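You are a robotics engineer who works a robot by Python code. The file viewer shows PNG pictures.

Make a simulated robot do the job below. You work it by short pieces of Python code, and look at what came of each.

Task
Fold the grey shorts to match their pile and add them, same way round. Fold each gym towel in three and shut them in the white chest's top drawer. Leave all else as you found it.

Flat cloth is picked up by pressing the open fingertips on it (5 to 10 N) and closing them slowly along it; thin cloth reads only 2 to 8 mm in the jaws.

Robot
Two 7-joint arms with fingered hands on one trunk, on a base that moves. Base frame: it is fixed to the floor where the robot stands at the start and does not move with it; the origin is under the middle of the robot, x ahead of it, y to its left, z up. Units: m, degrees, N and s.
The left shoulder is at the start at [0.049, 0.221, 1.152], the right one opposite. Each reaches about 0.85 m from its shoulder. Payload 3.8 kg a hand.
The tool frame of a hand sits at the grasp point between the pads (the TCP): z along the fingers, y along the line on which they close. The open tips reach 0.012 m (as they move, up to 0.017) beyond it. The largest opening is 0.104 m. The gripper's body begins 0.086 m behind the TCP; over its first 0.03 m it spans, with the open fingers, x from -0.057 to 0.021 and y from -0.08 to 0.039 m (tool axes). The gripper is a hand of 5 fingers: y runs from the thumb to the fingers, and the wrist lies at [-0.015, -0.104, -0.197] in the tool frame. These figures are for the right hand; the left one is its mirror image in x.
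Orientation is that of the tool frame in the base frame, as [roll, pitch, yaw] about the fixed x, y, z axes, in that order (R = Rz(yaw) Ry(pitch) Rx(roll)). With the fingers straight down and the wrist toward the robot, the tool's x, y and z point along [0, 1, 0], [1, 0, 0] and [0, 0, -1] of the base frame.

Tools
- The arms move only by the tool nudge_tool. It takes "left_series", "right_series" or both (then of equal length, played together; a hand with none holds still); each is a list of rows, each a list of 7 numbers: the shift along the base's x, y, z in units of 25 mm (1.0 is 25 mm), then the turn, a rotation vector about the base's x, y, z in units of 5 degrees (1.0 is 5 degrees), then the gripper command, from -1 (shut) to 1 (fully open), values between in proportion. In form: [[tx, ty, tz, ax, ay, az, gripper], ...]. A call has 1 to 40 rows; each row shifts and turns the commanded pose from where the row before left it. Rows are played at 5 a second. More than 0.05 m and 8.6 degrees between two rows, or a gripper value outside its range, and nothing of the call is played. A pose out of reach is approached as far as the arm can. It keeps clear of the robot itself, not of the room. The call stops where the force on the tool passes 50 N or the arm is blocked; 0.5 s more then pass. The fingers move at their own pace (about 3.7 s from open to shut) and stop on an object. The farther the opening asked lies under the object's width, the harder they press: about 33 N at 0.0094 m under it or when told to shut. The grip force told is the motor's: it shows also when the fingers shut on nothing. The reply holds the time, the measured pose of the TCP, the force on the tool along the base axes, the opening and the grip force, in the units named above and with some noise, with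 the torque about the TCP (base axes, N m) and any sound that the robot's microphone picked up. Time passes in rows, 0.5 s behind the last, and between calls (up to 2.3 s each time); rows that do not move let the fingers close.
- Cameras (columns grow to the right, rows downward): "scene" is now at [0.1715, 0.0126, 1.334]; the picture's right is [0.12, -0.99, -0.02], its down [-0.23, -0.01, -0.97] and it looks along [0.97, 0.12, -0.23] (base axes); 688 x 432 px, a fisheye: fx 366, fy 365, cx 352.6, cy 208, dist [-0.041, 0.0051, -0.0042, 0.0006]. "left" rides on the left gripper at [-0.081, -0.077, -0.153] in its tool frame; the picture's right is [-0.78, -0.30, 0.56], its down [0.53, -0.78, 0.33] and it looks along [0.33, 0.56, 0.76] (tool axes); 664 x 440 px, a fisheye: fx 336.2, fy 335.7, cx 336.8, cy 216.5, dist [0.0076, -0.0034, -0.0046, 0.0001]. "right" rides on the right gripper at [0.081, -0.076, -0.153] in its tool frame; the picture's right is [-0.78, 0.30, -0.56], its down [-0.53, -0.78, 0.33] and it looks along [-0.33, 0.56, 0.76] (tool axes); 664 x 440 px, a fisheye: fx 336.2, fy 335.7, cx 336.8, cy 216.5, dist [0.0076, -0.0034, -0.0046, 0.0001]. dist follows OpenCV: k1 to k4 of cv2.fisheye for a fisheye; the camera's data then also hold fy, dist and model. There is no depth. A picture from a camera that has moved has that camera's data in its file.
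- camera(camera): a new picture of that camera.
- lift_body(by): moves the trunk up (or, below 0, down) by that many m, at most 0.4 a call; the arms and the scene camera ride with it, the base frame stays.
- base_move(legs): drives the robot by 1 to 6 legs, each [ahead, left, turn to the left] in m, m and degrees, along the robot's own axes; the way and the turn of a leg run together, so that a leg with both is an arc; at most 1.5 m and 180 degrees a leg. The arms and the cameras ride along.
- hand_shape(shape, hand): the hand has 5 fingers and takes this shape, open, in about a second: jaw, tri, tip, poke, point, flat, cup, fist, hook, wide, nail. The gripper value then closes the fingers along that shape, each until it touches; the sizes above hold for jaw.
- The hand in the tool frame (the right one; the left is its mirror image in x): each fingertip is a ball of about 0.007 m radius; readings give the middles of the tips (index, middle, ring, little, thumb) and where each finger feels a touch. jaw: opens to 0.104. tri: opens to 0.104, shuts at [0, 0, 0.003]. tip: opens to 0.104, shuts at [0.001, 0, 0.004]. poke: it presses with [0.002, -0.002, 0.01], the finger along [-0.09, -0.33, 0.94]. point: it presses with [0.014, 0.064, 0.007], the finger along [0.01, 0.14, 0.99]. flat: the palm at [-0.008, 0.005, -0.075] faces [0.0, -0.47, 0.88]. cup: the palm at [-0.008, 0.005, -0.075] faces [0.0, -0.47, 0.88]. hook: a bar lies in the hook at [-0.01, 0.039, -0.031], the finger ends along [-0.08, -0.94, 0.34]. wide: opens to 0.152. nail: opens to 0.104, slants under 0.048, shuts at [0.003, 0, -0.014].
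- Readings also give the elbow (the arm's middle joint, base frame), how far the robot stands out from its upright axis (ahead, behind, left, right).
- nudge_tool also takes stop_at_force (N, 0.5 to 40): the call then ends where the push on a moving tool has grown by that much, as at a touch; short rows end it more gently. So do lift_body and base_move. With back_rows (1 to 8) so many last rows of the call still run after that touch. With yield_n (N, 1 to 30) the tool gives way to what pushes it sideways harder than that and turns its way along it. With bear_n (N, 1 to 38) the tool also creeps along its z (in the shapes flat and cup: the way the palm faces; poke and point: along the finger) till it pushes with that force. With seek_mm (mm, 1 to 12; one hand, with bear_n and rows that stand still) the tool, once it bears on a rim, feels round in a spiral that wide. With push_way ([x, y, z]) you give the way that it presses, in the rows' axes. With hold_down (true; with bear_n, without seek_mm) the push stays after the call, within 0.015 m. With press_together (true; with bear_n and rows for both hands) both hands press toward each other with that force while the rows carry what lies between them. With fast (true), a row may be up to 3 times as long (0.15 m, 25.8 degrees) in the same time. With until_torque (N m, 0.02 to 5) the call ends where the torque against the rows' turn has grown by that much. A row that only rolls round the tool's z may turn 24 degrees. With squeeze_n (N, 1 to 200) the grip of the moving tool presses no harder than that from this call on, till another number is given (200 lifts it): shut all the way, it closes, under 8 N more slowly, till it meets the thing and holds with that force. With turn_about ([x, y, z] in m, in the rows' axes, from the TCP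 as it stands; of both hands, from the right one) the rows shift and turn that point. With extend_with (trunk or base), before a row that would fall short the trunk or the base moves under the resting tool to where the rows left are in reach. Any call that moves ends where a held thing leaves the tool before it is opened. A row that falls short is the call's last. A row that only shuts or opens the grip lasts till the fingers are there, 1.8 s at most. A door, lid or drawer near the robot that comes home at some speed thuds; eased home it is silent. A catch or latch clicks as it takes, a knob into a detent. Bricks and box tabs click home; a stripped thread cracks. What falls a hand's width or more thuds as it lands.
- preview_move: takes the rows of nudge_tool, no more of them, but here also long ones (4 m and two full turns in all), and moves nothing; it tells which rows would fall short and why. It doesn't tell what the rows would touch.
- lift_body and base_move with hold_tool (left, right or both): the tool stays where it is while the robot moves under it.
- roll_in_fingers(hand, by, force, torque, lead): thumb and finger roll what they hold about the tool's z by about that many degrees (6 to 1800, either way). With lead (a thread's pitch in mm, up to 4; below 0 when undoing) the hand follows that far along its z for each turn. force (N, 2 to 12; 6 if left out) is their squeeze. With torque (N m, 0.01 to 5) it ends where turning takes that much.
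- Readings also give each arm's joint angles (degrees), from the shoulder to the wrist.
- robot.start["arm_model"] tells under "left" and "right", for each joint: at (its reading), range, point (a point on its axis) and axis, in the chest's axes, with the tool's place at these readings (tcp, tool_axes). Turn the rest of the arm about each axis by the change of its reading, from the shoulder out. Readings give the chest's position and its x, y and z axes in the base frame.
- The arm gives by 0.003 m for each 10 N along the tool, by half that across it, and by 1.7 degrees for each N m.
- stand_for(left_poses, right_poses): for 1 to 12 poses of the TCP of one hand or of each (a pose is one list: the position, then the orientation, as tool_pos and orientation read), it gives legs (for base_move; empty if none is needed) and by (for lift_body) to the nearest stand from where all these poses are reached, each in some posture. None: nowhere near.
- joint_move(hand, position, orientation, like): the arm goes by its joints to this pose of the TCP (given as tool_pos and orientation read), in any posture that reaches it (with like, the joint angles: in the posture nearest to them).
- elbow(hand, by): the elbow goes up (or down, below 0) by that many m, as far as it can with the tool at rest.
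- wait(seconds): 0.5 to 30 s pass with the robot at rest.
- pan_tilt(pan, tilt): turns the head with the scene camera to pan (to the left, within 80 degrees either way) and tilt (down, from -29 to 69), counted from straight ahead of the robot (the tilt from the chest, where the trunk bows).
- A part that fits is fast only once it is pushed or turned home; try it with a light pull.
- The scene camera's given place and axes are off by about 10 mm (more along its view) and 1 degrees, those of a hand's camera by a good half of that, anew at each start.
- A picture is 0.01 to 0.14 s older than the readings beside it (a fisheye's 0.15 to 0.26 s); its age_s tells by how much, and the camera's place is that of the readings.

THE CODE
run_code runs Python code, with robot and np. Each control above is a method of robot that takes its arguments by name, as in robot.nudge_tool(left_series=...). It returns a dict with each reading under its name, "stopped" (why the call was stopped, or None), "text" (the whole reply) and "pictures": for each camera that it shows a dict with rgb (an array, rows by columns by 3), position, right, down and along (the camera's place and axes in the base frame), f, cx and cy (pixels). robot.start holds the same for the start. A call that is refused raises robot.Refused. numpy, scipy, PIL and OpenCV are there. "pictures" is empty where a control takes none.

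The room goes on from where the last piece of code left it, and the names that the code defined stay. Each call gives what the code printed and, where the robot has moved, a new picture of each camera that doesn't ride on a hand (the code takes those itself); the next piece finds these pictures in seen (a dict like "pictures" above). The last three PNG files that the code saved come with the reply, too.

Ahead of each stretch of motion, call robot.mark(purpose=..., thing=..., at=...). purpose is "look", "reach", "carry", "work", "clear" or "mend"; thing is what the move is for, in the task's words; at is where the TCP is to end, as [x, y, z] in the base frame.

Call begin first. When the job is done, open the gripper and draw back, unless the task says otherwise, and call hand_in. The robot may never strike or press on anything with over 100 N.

Request:
begin()

```text
The code runs in /workdir/runs/start0.
clock: 0.0
left_tool_pos: [0.3348, 0.3915, 0.8787]
left_orientation: [-179.7, 0.4, 89.9]
left_ft_force: [0.0, 0.0, 0.0]
left_torque: [0.0, 0.0, 0.0]
left_finger_gap: 0.1036
left_gripper_force: 0.0
left_shape: jaw
left_fingertips: [[-0.0059, 0.0579, 0.0035], [0.0107, 0.0589, 0.0034], [0.0282, 0.0601, 0.0003], [0.0435, 0.0576, -0.0189], [0.0005, -0.0587, 0.0025]]
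left_joint angles: [-25.3, 29.8, 42.9, 139.6, 51.0, -81.8, -0.1]
left_elbow: [-0.0659, 0.3839, 0.936]
right_tool_pos: [0.5978, 0.0057, 0.8462]
right_orientation: [179.6, 0.2, 90.1]
right_ft_force: [0.0, 0.0, 0.0]
right_torque: [0.0, 0.0, 0.0]
right_finger_gap: 0.1036
right_gripper_force: 0.0
right_shape: jaw
right_fingertips: [[0.0061, 0.0581, 0.0036], [-0.0107, 0.0599, 0.0042], [-0.0285, 0.0594, 0.0005], [-0.0424, 0.0575, -0.0195], [0.0003, -0.0586, 0.0018]]
right_joint angles: [67.5, 16.4, -68.3, 83.3, 27.2, -78.3, 60.4]
right_elbow: [0.3029, -0.277, 1.0163]
trunk travel left (down, up): [-0.229, 0.227]
robot x, y, heading: [0.0016, -0.0009, -0.0]
stands out: [0.67, 0.32, 0.46, 0.35]
chest position: [0.0096, 0.0002, 1.157]
chest axes: [[0.9907, 0.0, -0.1358], [0.0, 1.0, -0.0001], [0.1358, 0.0001, 0.9907]]
head pan, tilt: [6.7, 5.7]
at 0 s; pictures: scene
```

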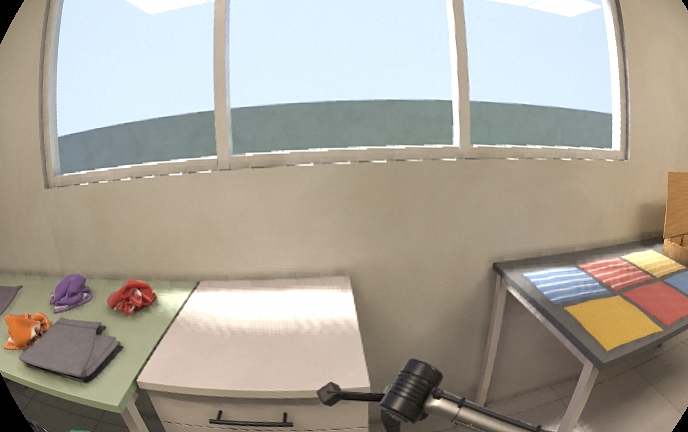

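```python
import json
print(robot.start.keys())
for k,v in robot.start.items():
    if k not in ('pictures',): print(k, v)
p=robot.start['pictures']['scene']
print({k:v for k,v in p.items() if k!='rgb'})
print([m for m in dir(robot) if not m.startswith('_')])
from PIL import Image
Image.fromarray(p['rgb']).resize((1376,864),Image.LANCZOS).save('s0.png')
```

```text
dict_keys(['stopped', 'text', 'clock', 'left_tool_pos', 'left_orientation', 'left_ft_force', 'left_torque', 'left_finger_gap', 'left_gripper_force', 'left_shape', 'left_fingertips', 'left_joint angles', 'left_elbow', 'right_tool_pos', 'right_orientation', 'right_ft_force', 'right_torque', 'right_finger_gap', 'right_gripper_force', 'right_shape', 'right_fingertips', 'right_joint angles', 'right_elbow', 'trunk travel left (down, up)', 'robot x, y, heading', 'stands out', 'chest position', 'chest axes', 'head pan, tilt', 'pictures', 'arm_model'])
stopped None
text clock: 0.0
left_tool_pos: [0.3348, 0.3915, 0.8787]
left_orientation: [-179.7, 0.4, 89.9]
left_ft_force: [0.0, 0.0, 0.0]
left_torque: [0.0, 0.0, 0.0]
left_finger_gap: 0.1036
left_gripper_force: 0.0
left_shape: jaw
left_fingertips: [[-0.0059, 0.0579, 0.0035], [0.0107, 0.0589, 0.0034], [0.0282, 0.0601, 0.0003], [0.0435, 0.0576, -0.0189], [0.0005, -0.0587, 0.0025]]
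left_joint angles: [-25.3, 29.8, 42.9, 139.6, 51.0, -81.8, -0.1]
left_elbow: [-0.0659, 0.3839, 0.936]
right_tool_pos: [0.5978, 0.0057, 0.8462]
right_orientation: [179.6, 0.2, 90.1]
right_ft_force: [0.0, 0.0, 0.0]
right_torque: [0.0, 0.0, 0.0]
right_finger_gap: 0.1036
right_gripper_force: 0.0
right_shape: jaw
right_fingertips: [[0.0061, 0.0581, 0.0036], [-0.0107, 0.0599, 0.0042], [-0.0285, 0.0594, 0.0005], [-0.0424, 0.0575, -0.0195], [0.0003, -0.0586, 0.0018]]
right_joint angles: [67.5, 16.4, -68.3, 83.3, 27.2, -78.3, 60.4]
right_elbow: [0.3029, -0.277, 1.0163]
trunk travel left (down, up): [-0.229, 0.227]
robot x, y, heading: [0.0016, -0.0009, -0.0]
stands out: [0.67, 0.32, 0.46, 0.35]
chest position: [0.0096, 0.0002, 1.157]
chest axes: [[0.9907, 0.0, -0.1358], [0.0, 1.0, -0.0001], [0.1358, 0.0001, 0.9907]]
head pan, tilt: [6.7, 5.7]
clock 0.0
left_tool_pos [0.3348, 0.3915, 0.8787]
left_orientation [-179.7, 0.4, 89.9]
left_ft_force [0.0, 0.0, 0.0]
left_torque [0.0, 0.0, 0.0]
left_finger_gap 0.1036
left_gripper_force 0.0
left_shape jaw
left_fingertips [[-0.0059, 0.0579, 0.0035], [0.0107, 0.0589, 0.0034], [0.0282, 0.0601, 0.0003], [0.0435, 0.0576, -0.0189], [0.0005, -0.0587, 0.0025]]
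left_joint angles [-25.3, 29.8, 42.9, 139.6, 51.0, -81.8, -0.1]
left_elbow [-0.0659, 0.3839, 0.936]
right_tool_pos [0.5978, 0.0057, 0.8462]
right_orientation [179.6, 0.2, 90.1]
right_ft_force [0.0, 0.0, 0.0]
right_torque [0.0, 0.0, 0.0]
right_finger_gap 0.1036
right_gripper_force 0.0
right_shape jaw
right_fingertips [[0.0061, 0.0581, 0.0036], [-0.0107, 0.0599, 0.0042], [-0.0285, 0.0594, 0.0005], [-0.0424, 0.0575, -0.0195], [0.0003, -0.0586, 0.0018]]
right_joint angles [67.5, 16.4, -68.3, 83.3, 27.2, -78.3, 60.4]
right_elbow [0.3029, -0.277, 1.0163]
trunk travel left (down, up) [-0.229, 0.227]
robot x, y, heading [0.0016, -0.0009, -0.0]
stands out [0.67, 0.32, 0.46, 0.35]
chest position [0.0096, 0.0002, 1.157]
chest axes [[0.9907, 0.0, -0.1358], [0.0, 1.0, -0.0001], [0.1358, 0.0001, 0.9907]]
head pan, tilt [6.7, 5.7]
arm_model {'left': {'at': [-25.29, 29.84, 42.92, 139.6, 50.96, -81.83, -0.1], 'range': [[-66.0, 170.0], [-23.0, 147.0], [-147.0, 147.0], [2.0, 144.0], [-164.0, 164.0], [-115.0, 115.0], [-172.0, 172.0]], 'point': [[0.0398, 0.152, 0.0002], [0.0398, 0.221, 0.0003], [0.0073, 0.2646, -0.0685], [-0.0445, 0.3838, -0.229], [0.051, 0.407, -0.1819], [0.2305, 0.4079, -0.0496], [0.2691, 0.4076, -0.0887]], 'axis': [[0.0, -1.0, -0.0001], [0.9043, 0.0, -0.427], [0.3704, -0.4976, 0.7843], [0.4602, -0.6351, -0.6203], [-0.805, -0.0038, -0.5933], [-0.001, -1.0, 0.0078], [-0.7016, 0.0063, 0.7125]], 'slides': [False, False, False, False, False, False, False], 'tcp': [0.36, 0.3914, -0.2312], 'tool_axes': [[0.0022, 1.0, -0.0066], [0.9913, -0.0013, 0.1315], [0.1315, -0.0069, -0.9913]]}, 'right': {'at': [67.46, 16.38, -68.31, 83.31, 27.23, -78.29, 60.43], 'range': [[-66.0, 170.0], [-23.0, 147.0], [-147.0, 147.0], [2.0, 144.0], [-164.0, 164.0], [-115.0, 115.0], [-172.0, 172.0]], 'point':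 [[0.0398, -0.1522, 0.0002], [0.0398, -0.2212, 0.0002], [0.1174, -0.2459, -0.032], [0.3099, -0.2771, -0.1], [0.3854, -0.199, -0.091], [0.4934, -0.0089, -0.0472], [0.5324, -0.009, -0.0859]], 'axis': [[0.0, -1.0, -0.0001], [-0.3832, 0.0001, -0.9237], [0.8862, -0.2819, -0.3677], [0.2598, -0.3547, 0.8982], [0.4842, 0.8526, 0.1966], [0.6134, -0.491, 0.6186], [0.7093, -0.0022, -0.7049]], 'slides': [False, False, False, False, False, False, False], 'tcp': [0.6248, 0.0055, -0.2276], 'tool_axes': [[-0.0005, 1.0, -0.0036], [0.9898, 0.001, 0.1422], [0.1422, -0.0035, -0.9898]]}}
{'position': array([0.1715, 0.0126, 1.334 ]), 'right': array([ 0.1151, -0.9932, -0.0157]), 'down': array([-0.2323, -0.0116, -0.9726]), 'along': array([ 0.9658,  0.1156, -0.2321]), 'f': 366.0, 'cx': 352.6, 'cy': 208.0, 'fy': 365.0, 'dist': array([-0.041 ,  0.0051, -0.0042,  0.0006]), 'model': 'fisheye', 'age_s': 0.212}
['Refused', 'start']
at 0 s; pictures: s0.png
```

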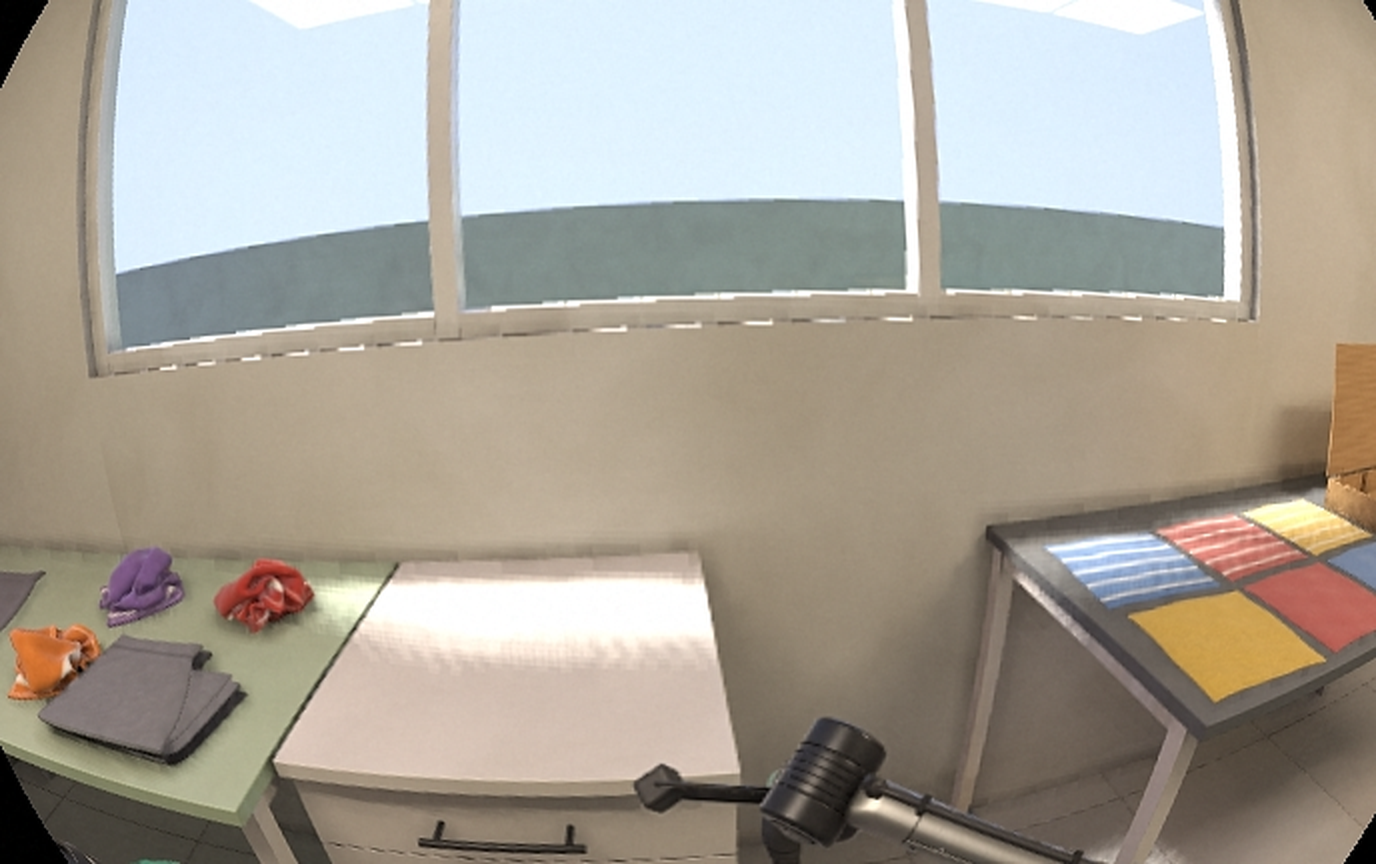

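```python
import cv2
from scipy.spatial.transform import Rotation as Rot
from PIL import Image
def unproj(p, uv):
    uv=np.atleast_2d(np.array(uv,float))
    K=np.array([[p['f'],0,p['cx']],[0,p['fy'],p['cy']],[0,0,1.]])
    x=(uv[:,0]-p['cx'])/p['f']; y=(uv[:,1]-p['cy'])/p['fy']
    td=np.hypot(x,y); th=td.copy(); k=p['dist']
    for _ in range(20):
        t2=th*th
        f=th*(1+k[0]*t2+k[1]*t2**2+k[2]*t2**3+k[3]*t2**4)-td
        df=1+3*k[0]*t2+5*k[1]*t2**2+7*k[2]*t2**3+9*k[3]*t2**4
        th-=f/df
    s=np.sin(th)/np.maximum(td,1e-9)
    d=np.outer(x*s,p['right'])+np.outer(y*s,p['down'])+np.outer(np.cos(th),p['along'])
    return d
def onz(p,uv,z):
    d=unproj(p,uv); o=np.array(p['position'])
    t=(z-o[2])/d[:,2]
    return o+d*t[:,None]
def proj(p,X):
    X=np.atleast_2d(np.array(X,float))-np.array(p['position'])
    x=X@p['right'];y=X@p['down'];z=X@p['along']
    r=np.hypot(x,y); th=np.arctan2(r,z);k=p['dist'];t2=th*th
    td=th*(1+k[0]*t2+k[1]*t2**2+k[2]*t2**3+k[3]*t2**4)
    s=td/np.maximum(r,1e-9)
    return np.stack([p['cx']+p['f']*x*s,p['cy']+p['fy']*y*s],1)
def tri(ps,uvs):
    A=np.zeros((3,3));b=np.zeros(3)
    for p,uv in zip(ps,uvs):
        d=unproj(p,uv)[0];M=np.eye(3)-np.outer(d,d);A+=M;b+=M@np.array(p['position'])
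    X=np.linalg.solve(A,b)
    return X,[float(np.linalg.norm(proj(p,X)[0]-np.array(uv))) for p,uv in zip(ps,uvs)]
def show(p,name,s=2,box=None):
    im=Image.fromarray(p['rgb'])
    if box: im=im.crop(box)
    im.resize((int(im.width*s),int(im.height*s)),Image.LANCZOS).save(name)
def top(p,z,xr,yr,name=None,res=0.001,grid=0.05,gain=1.0):
    # top view: up = +x, left = +y
    xs=np.arange(xr[1],xr[0],-res); ys=np.arange(yr[1],yr[0],-res)
    YY,XX=np.meshgrid(ys,xs)
    P=np.stack([XX.ravel(),YY.ravel(),np.full(XX.size,z)],1)
    uv=proj(p,P).astype(np.float32)
    im=cv2.remap(p['rgb'],uv[:,0].reshape(XX.shape),uv[:,1].reshape(XX.shape),cv2.INTER_CUBIC)
    im=np.clip(im.astype(float)*gain,0,255).astype(np.uint8).copy()
    if grid:
        ov=im.copy()
        for x in np.arange(np.ceil(xr[0]/grid)*grid,xr[1],grid):
            r=int(round((xr[1]-x)/res)); cv2.line(ov,(0,r),(im.shape[1],r),(0,255,255),1)
        for y in np.arange(np.ceil(yr[0]/grid)*grid,yr[1],grid):
            c=int(round((yr[1]-y)/res)); cv2.line(ov,(c,0),(c,im.shape[0]),(0,255,255),1)
        im=cv2.addWeighted(ov,0.25,im,0.75,0)
        for x in np.arange(np.ceil(xr[0]/grid)*grid,xr[1],grid):
            r=int(round((xr[1]-x)/res)); cv2.putText(im,'%.2f'%x,(0,r-2),0,0.4,(255,255,0),1)
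        for y in np.arange(np.ceil(yr[0]/grid)*grid,yr[1],grid):
            c=int(round((yr[1]-y)/res)); cv2.putText(im,'%.2f'%y,(c+1,12),0,0.36,(255,255,0),1)
    if name: Image.fromarray(im).save(name)
    return im
P0=robot.start['pictures']['scene']
robot.mark(purpose='look',thing='grey shorts and their pile',at=[0.3348,0.3915,0.8787])
r=robot.pan_tilt(pan=50,tilt=28)
print(r['text'])
P1=robot.camera(camera='scene')['pictures']['scene']
show(P1,'a.png')
```

```text
clock: 1.5
left_tool_pos: [0.3348, 0.3915, 0.8787]
left_orientation: [-179.7, 0.4, 89.9]
left_ft_force: [0.0, 0.0, 0.0]
left_torque: [0.0, 0.0, 0.0]
left_finger_gap: 0.1036
left_gripper_force: 0.0
left_shape: jaw
left_fingertips: [[-0.0059, 0.0579, 0.0035], [0.0107, 0.0589, 0.0034], [0.0282, 0.0601, 0.0003], [0.0435, 0.0576, -0.0189], [0.0005, -0.0587, 0.0025]]
left_joint angles: [-25.3, 29.8, 42.9, 139.6, 51.0, -81.8, -0.1]
left_elbow: [-0.0659, 0.3839, 0.936]
right_tool_pos: [0.5978, 0.0057, 0.8462]
right_orientation: [179.6, 0.2, 90.1]
right_ft_force: [0.1, 0.1, 0.1]
right_torque: [-0.01, 0.02, 0.0]
right_finger_gap: 0.1036
right_gripper_force: 0.0
right_shape: jaw
right_fingertips: [[0.0061, 0.0581, 0.0036], [-0.0107, 0.0599, 0.0042], [-0.0285, 0.0594, 0.0005], [-0.0424, 0.0575, -0.0195], [0.0003, -0.0586, 0.0018]]
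right_joint angles: [67.5, 16.4, -68.3, 83.3, 27.2, -78.3, 60.4]
right_elbow: [0.3029, -0.277, 1.0163]
trunk travel left (down, up): [-0.229, 0.227]
robot x, y, heading: [0.0016, -0.0009, -0.0]
stands out: [0.67, 0.32, 0.46, 0.35]
chest position: [0.0095, 0.0002, 1.157]
chest axes: [[0.9907, 0.0, -0.1358], [0.0, 1.0, -0.0001], [0.1358, 0.0001, 0.9907]]
head pan, tilt: [50.0, 28.0]
at 2 s; pictures: scene, a.png
```

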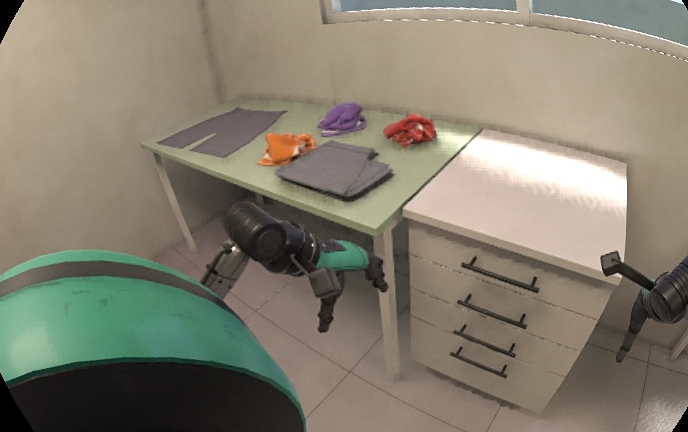

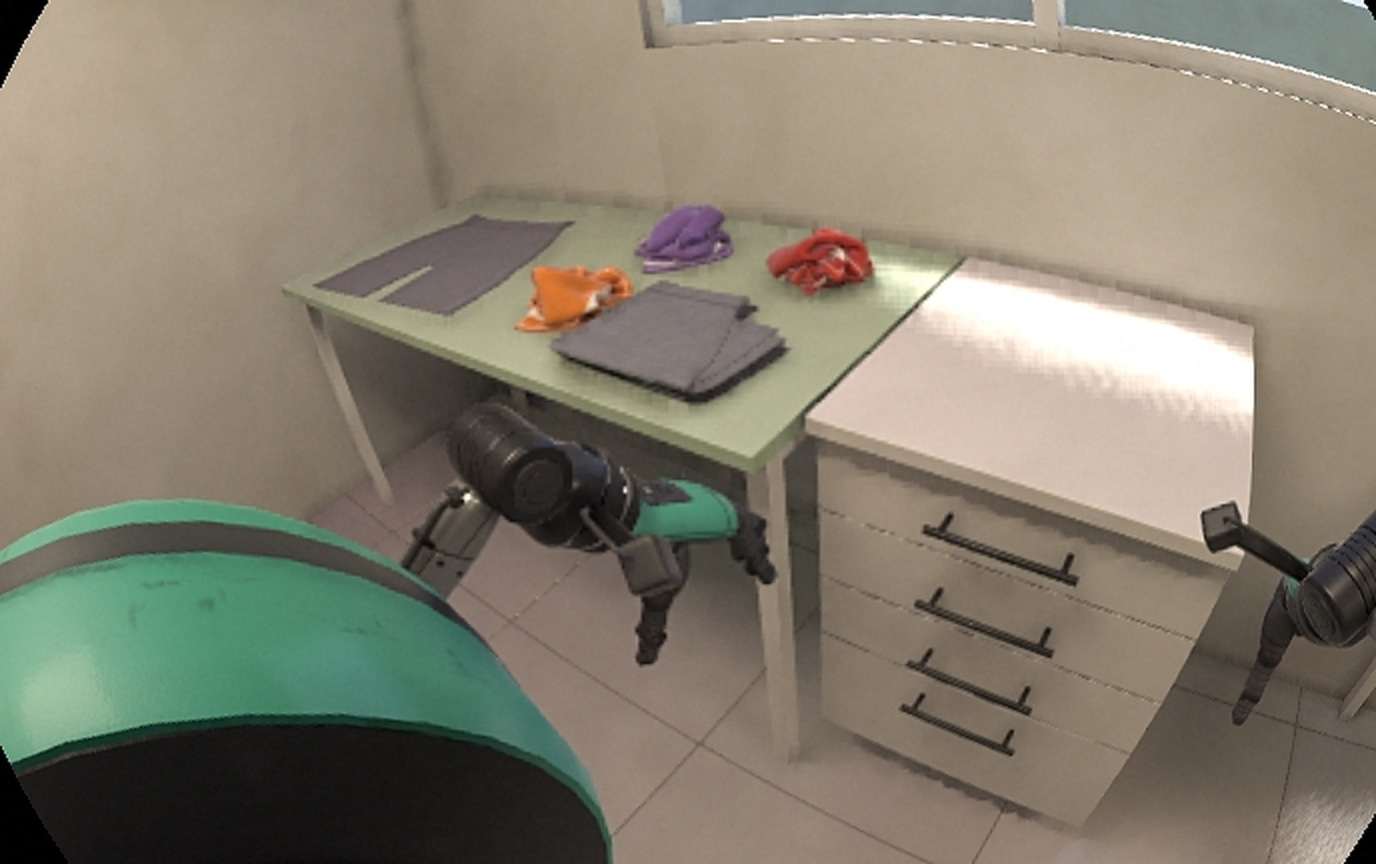

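```python
robot.mark(purpose='look',thing='gym towels',at=[0.5978,0.0057,0.8462])
r=robot.pan_tilt(pan=-50,tilt=18)
P2=robot.camera(camera='scene')['pictures']['scene']
show(P2,'a.png')
```

```text
at 4 s; pictures: scene, a.png
```

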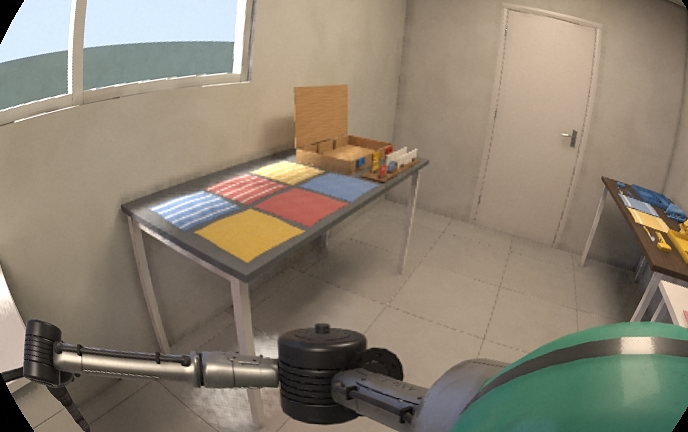

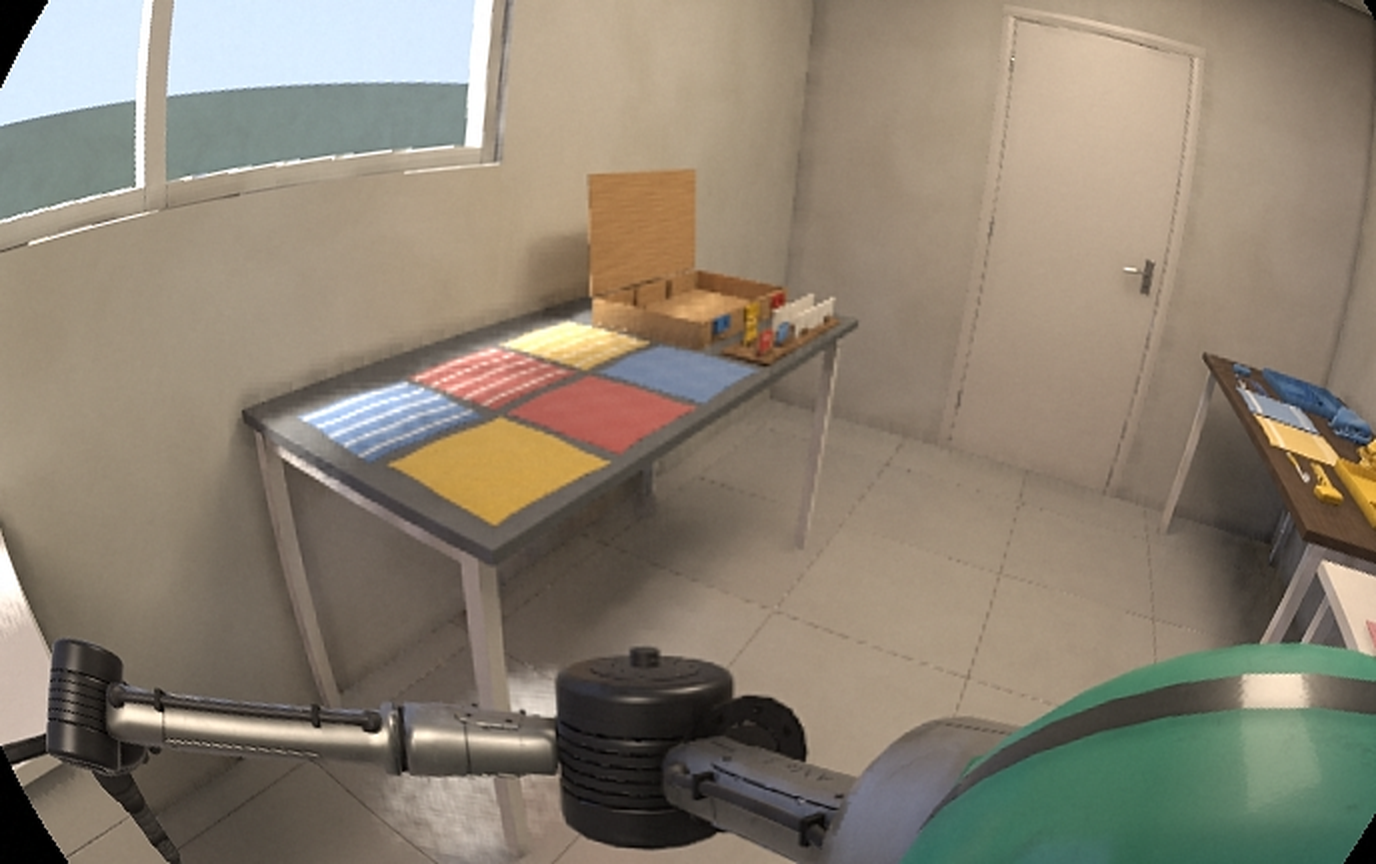

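```python
r=robot.pan_tilt(pan=-80,tilt=12)
P3=robot.camera(camera='scene')['pictures']['scene']
show(P3,'a.png')
L=robot.camera(camera='left')['pictures']['left'];show(L,'l.png',1.5)
R=robot.camera(camera='right')['pictures']['right'];show(R,'r.png',1.5)
```

```text
at 5 s; pictures: scene, a.png, l.png, r.png
```

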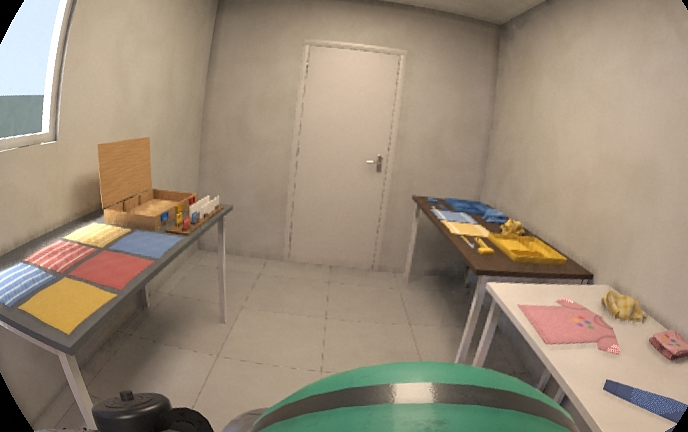

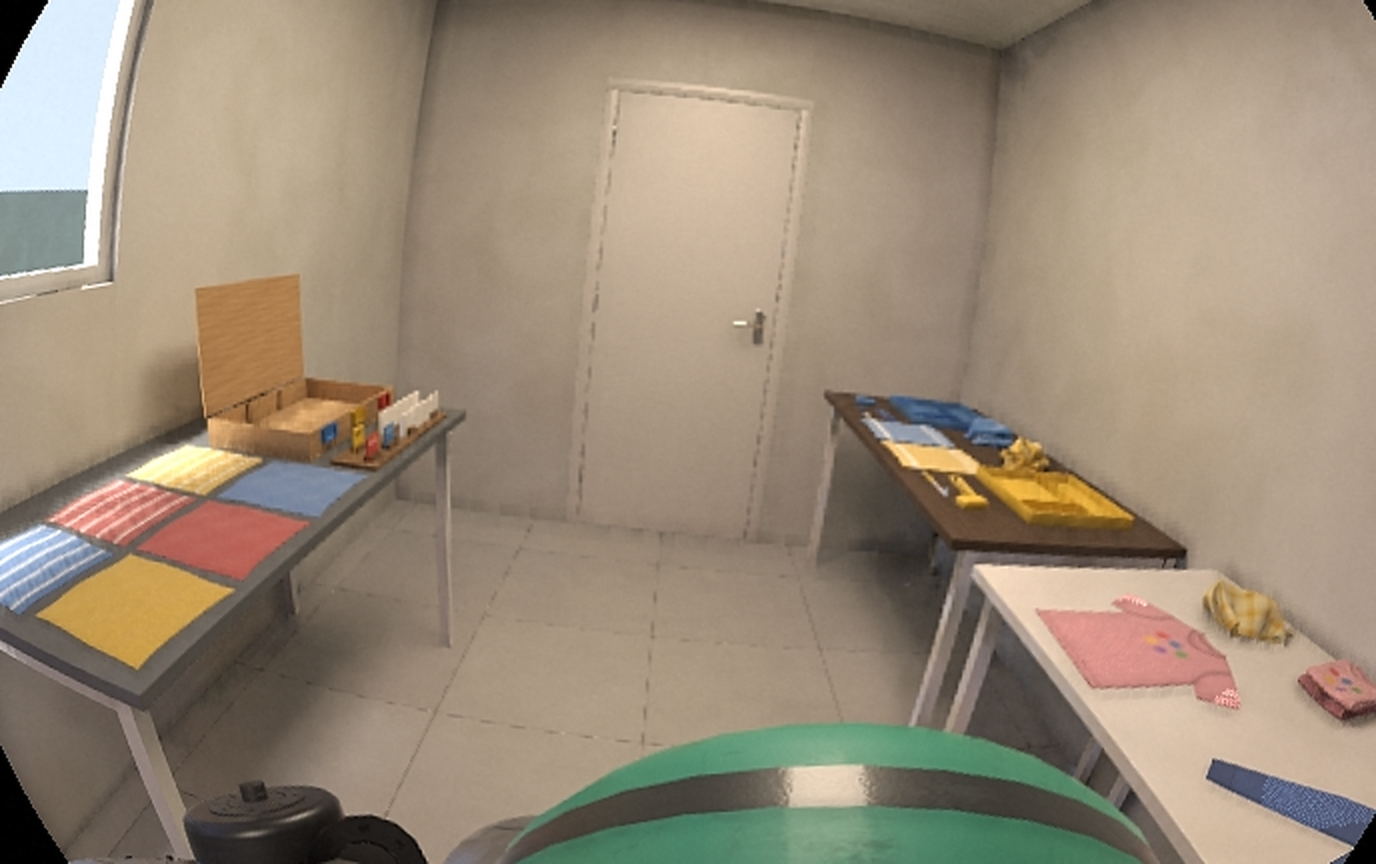

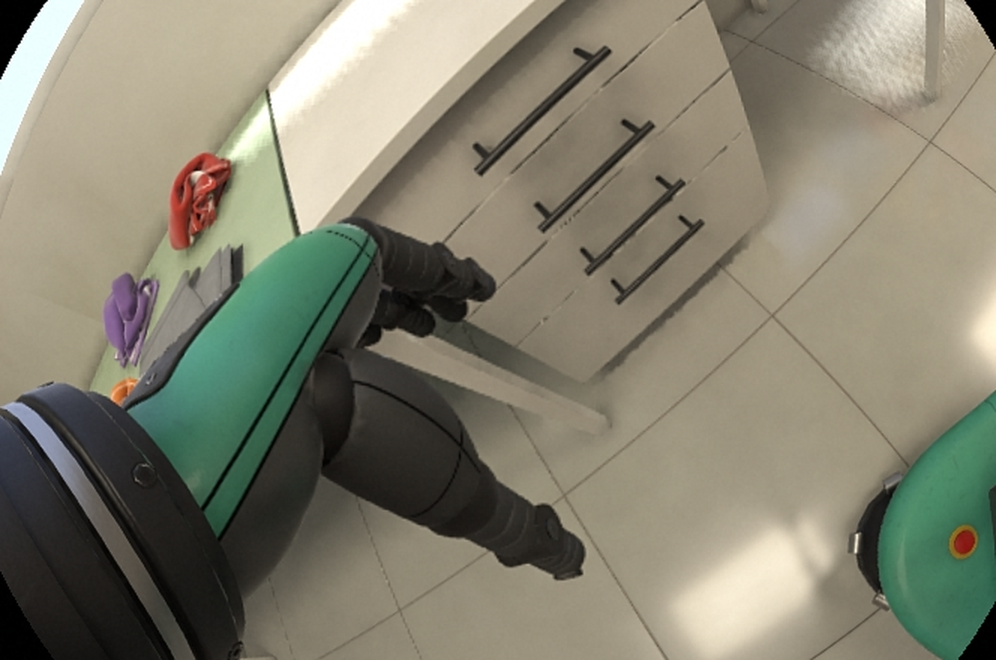

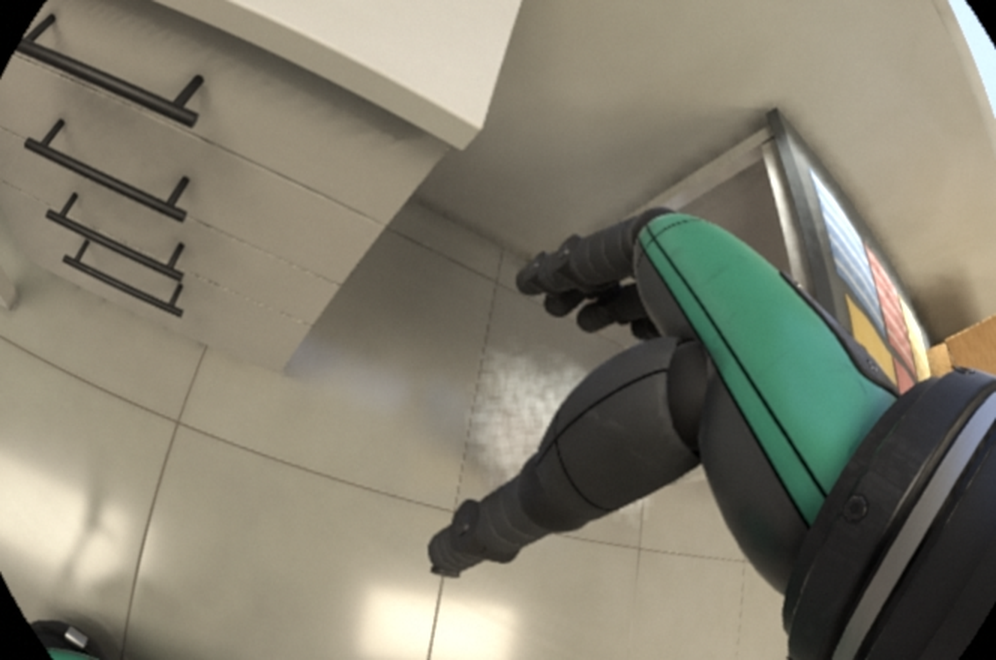

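```python
robot.mark(purpose='look',thing='grey shorts and the way there',at=[0.3348,0.3915,0.8787])
r=robot.pan_tilt(pan=78,tilt=14)
P4=robot.camera(camera='scene')['pictures']['scene']
show(P4,'a.png')
show(P1,'b.png',5,(230,85,480,215))
show(P3,'c.png',5,(400,170,688,370))
```

```text
at 8 s; pictures: scene, a.png, b.png, c.png
```

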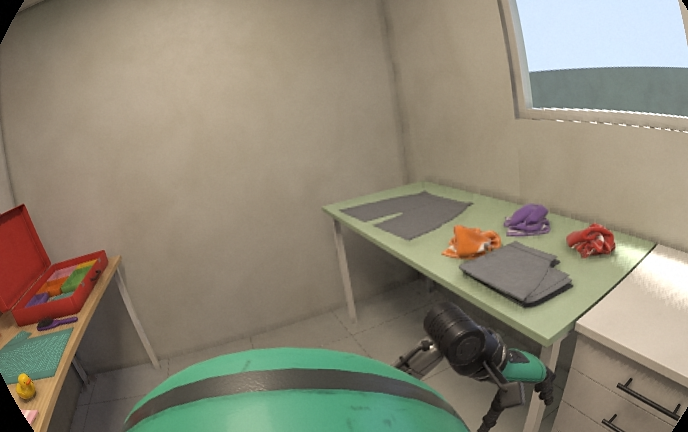

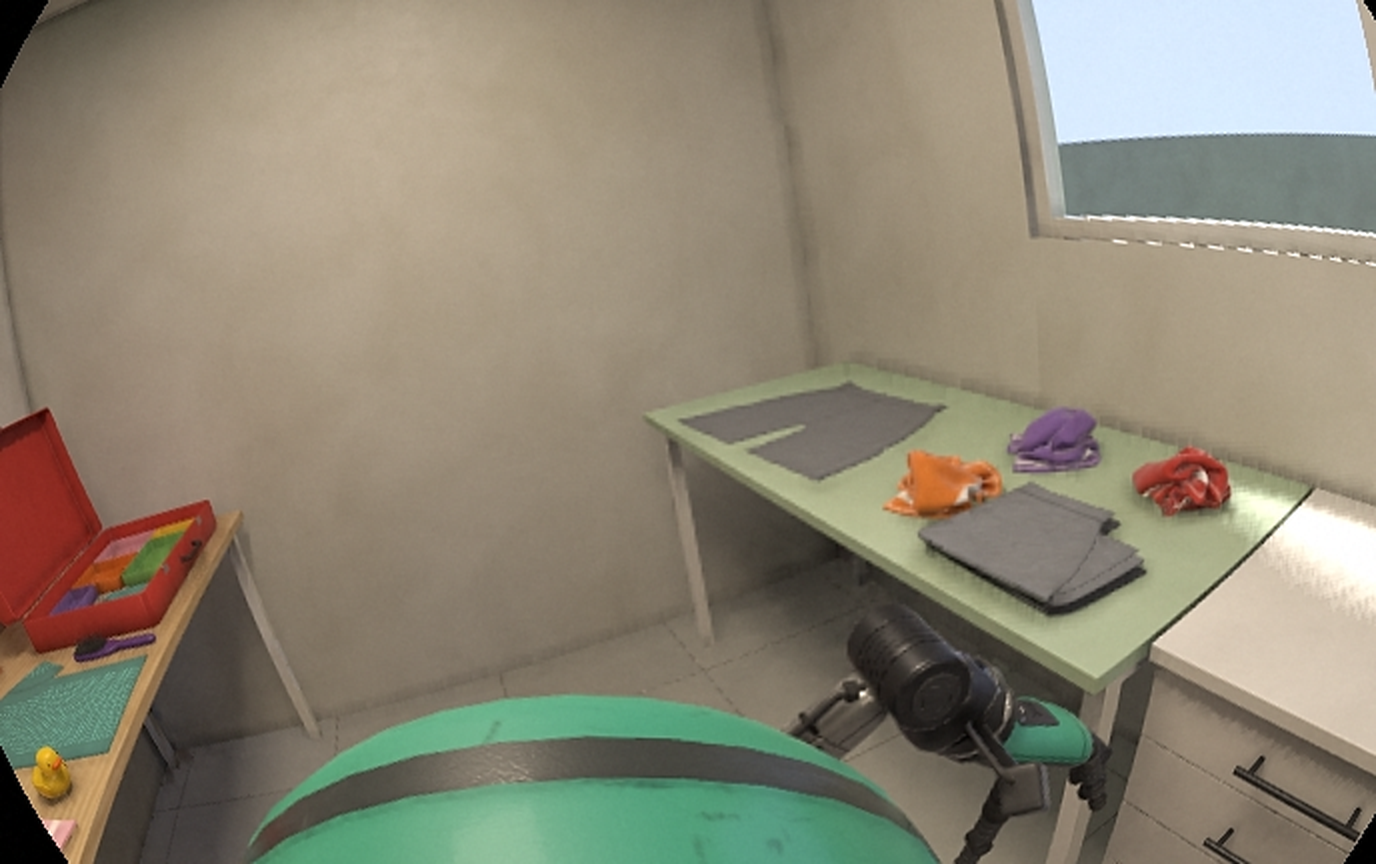

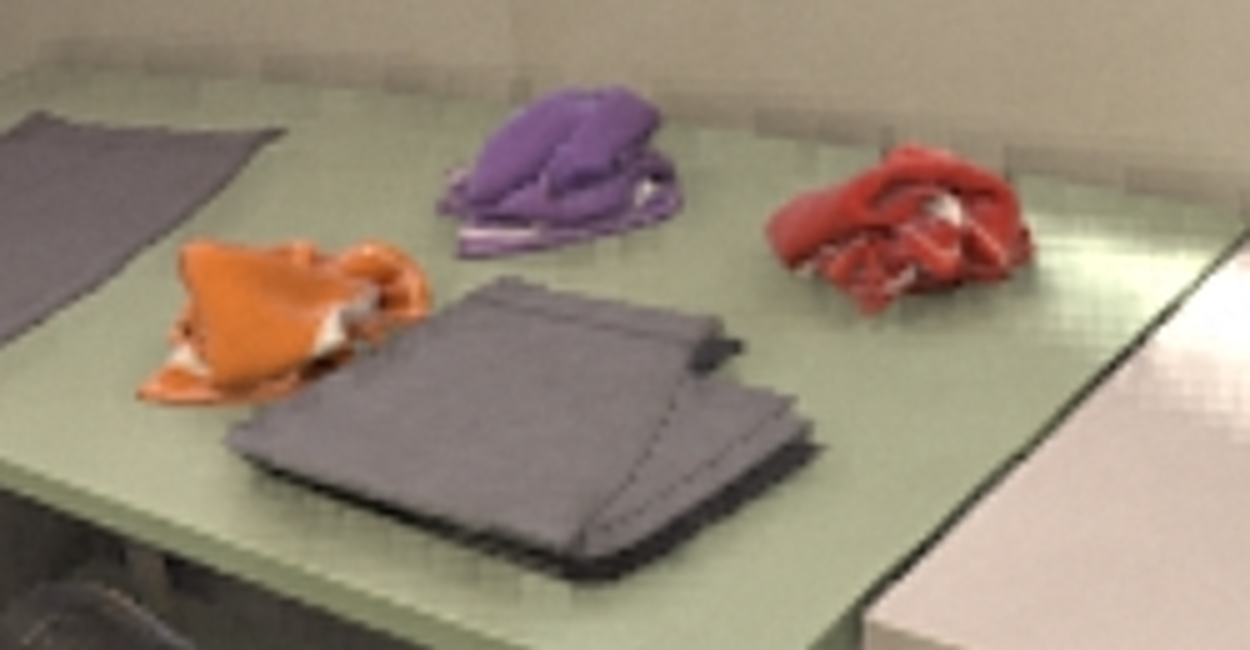

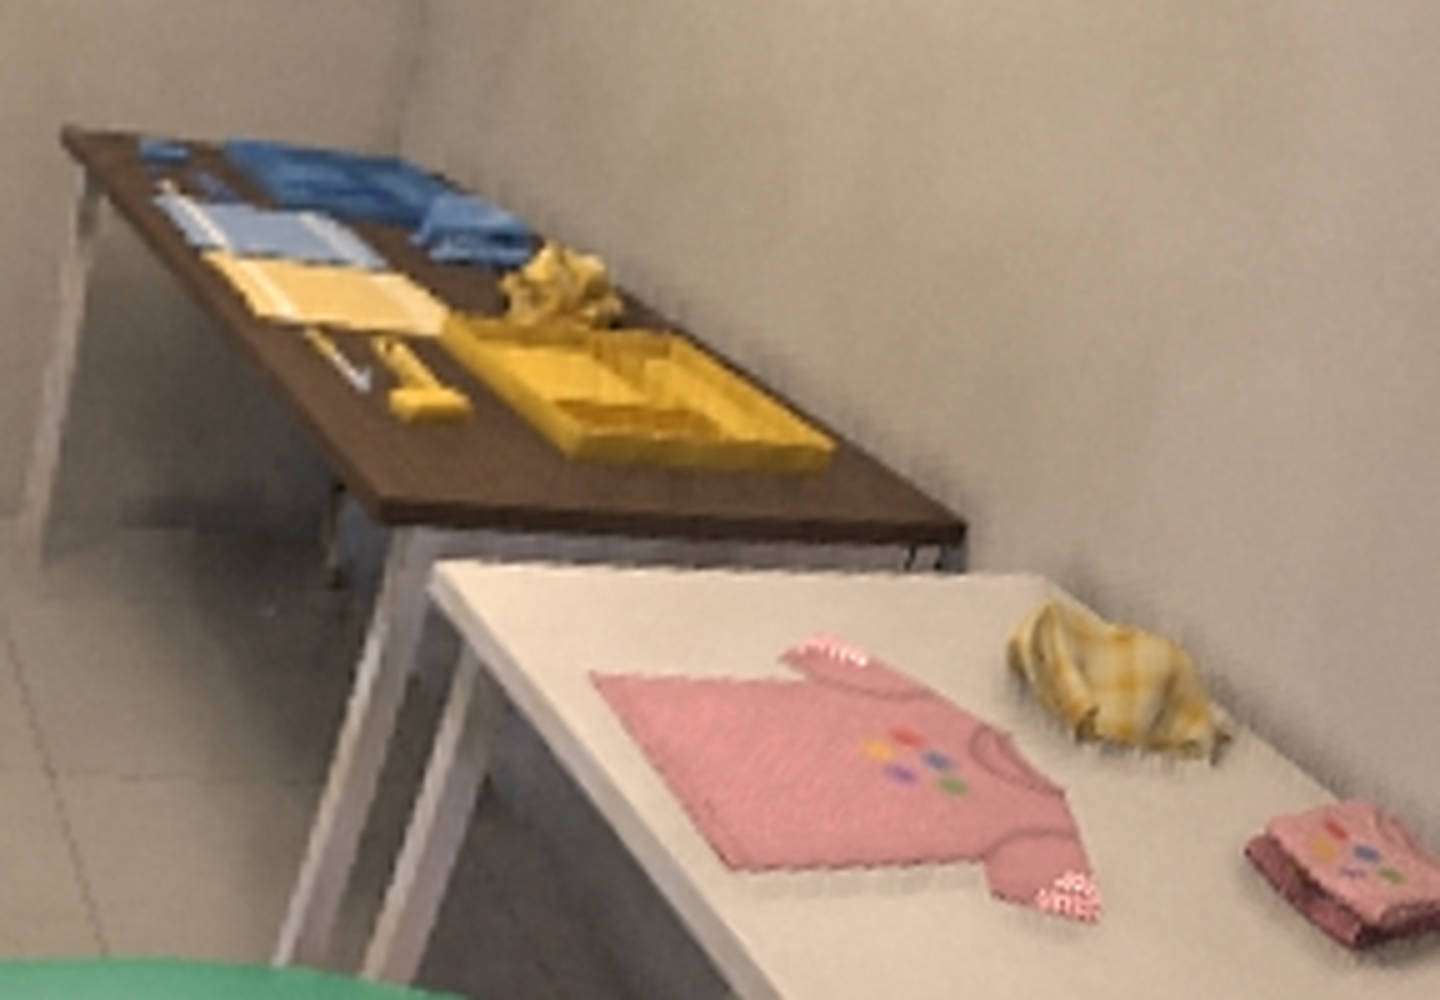

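```python
print('leg foot',onz(P1,[(393,379),(195,251)],0))
print('chest foot',onz(P1,[(540,413),(411,358)],0))
print('floor/wall', onz(P4,[(355,300),(165,362),(250,337)],0), onz(P2,[(165,345),(400,201),(560,243)],0))
# chest front right top corner
print(tri([P1,R],[(620,279),(483/1.5,127/1.5)]))
print(tri([P0,R],[(369.5,389),(483/1.5,127/1.5)]))
# handle ends
print(tri([P1,L,R],[(538,290),(610/1.5,50/1.5),(197/1.5,120/1.5)]))
print(tri([P1,L],[(461,264),(477/1.5,172/1.5)]))
for z in (0.70,0.72,0.75,0.78):
    print(z,onz(P1,[(377,229),(141,144),(482,129),(241,97),(403,208),(620,279),(627,163)],z).round(3).tolist())
print(onz(P4,[(120,256),(20,430)],0.75), onz(P3,[(486,283),(590,430)],0.75))
```

```text
leg foot [[0.62223445 0.62619088 0.        ]
 [0.32500795 2.0923425  0.        ]]
chest foot [[0.86973978 0.06645174 0.        ]
 [0.74584442 0.64674033 0.        ]]
floor/wall [[ 0.41373981  2.38935029  0.        ]
 [-0.95226232  1.99669159  0.        ]
 [-0.35426374  2.16814415  0.        ]] [[ 1.48183558 -0.43889249  0.        ]
 [ 1.87444824 -3.09932842  0.        ]
 [ 0.24435921 -3.58771274  0.        ]]
(array([0.6985519 , 0.07014968, 0.86356344]), [1.506206767629938, 4.217016561211155])
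(array([0.76107213, 0.05919867, 0.81023866]), [4.6166949965145045, 11.159166472959466])
(array([0.72259872, 0.23098238, 0.70845143]), [2.232750971128319, 6.242338607072453, 5.552947342860146])
(array([0.66389102, 0.41725242, 0.72230443]), [1.952332696147437, 2.92446371296559])
0.7 [[0.653, 0.694, 0.7], [0.272, 2.424, 0.7], [1.486, 0.875, 0.7], [1.11, 2.636, 0.7], [0.776, 0.711, 0.7], [0.908, 0.065, 0.7], [1.656, 0.207, 0.7]]
0.72 [[0.635, 0.673, 0.72], [0.267, 2.346, 0.72], [1.441, 0.849, 0.72], [1.077, 2.551, 0.72], [0.754, 0.69, 0.72], [0.882, 0.066, 0.72], [1.605, 0.203, 0.72]]
0.75 [[0.609, 0.642, 0.75], [0.26, 2.228, 0.75], [1.372, 0.809, 0.75], [1.028, 2.422, 0.75], [0.721, 0.658, 0.75], [0.843, 0.066, 0.75], [1.528, 0.197, 0.75]]
0.78 [[0.582, 0.612, 0.78], [0.252, 2.111, 0.78], [1.304, 0.769, 0.78], [0.979, 2.294, 0.78], [0.689, 0.627, 0.78], [0.803, 0.067, 0.78], [1.451, 0.19, 0.78]]
[[-1.00512929  2.05827392  0.75      ]
 [-0.80970011  0.60003482  0.75      ]] [[-0.33632696 -1.59325868  0.75      ]
 [-0.48922239 -0.67926502  0.75      ]]
at 8 s; pictures: none, as the robot has not moved
```

```python
TH=np.radians(12.5)
def Rz(a): return np.array([[np.cos(a),-np.sin(a),0],[np.sin(a),np.cos(a),0],[0,0,1.]])
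def T2B(X): return np.array(X,float)@Rz(TH).T
def B2T(X): return np.array(X,float)@Rz(TH)
def camT(p):
    q=dict(p)
    for k in ('position','right','down','along'): q[k]=B2T(p[k])
    return q
top(camT(P4),0.77,(0.6,1.6),(0.3,2.25),'a.png',res=0.0015,grid=0.1)
top(camT(P1),0.77,(0.6,1.6),(-0.2,1.75),'b.png',res=0.0015,grid=0.1)
```

```text
at 8 s; pictures: a.png, b.png
```

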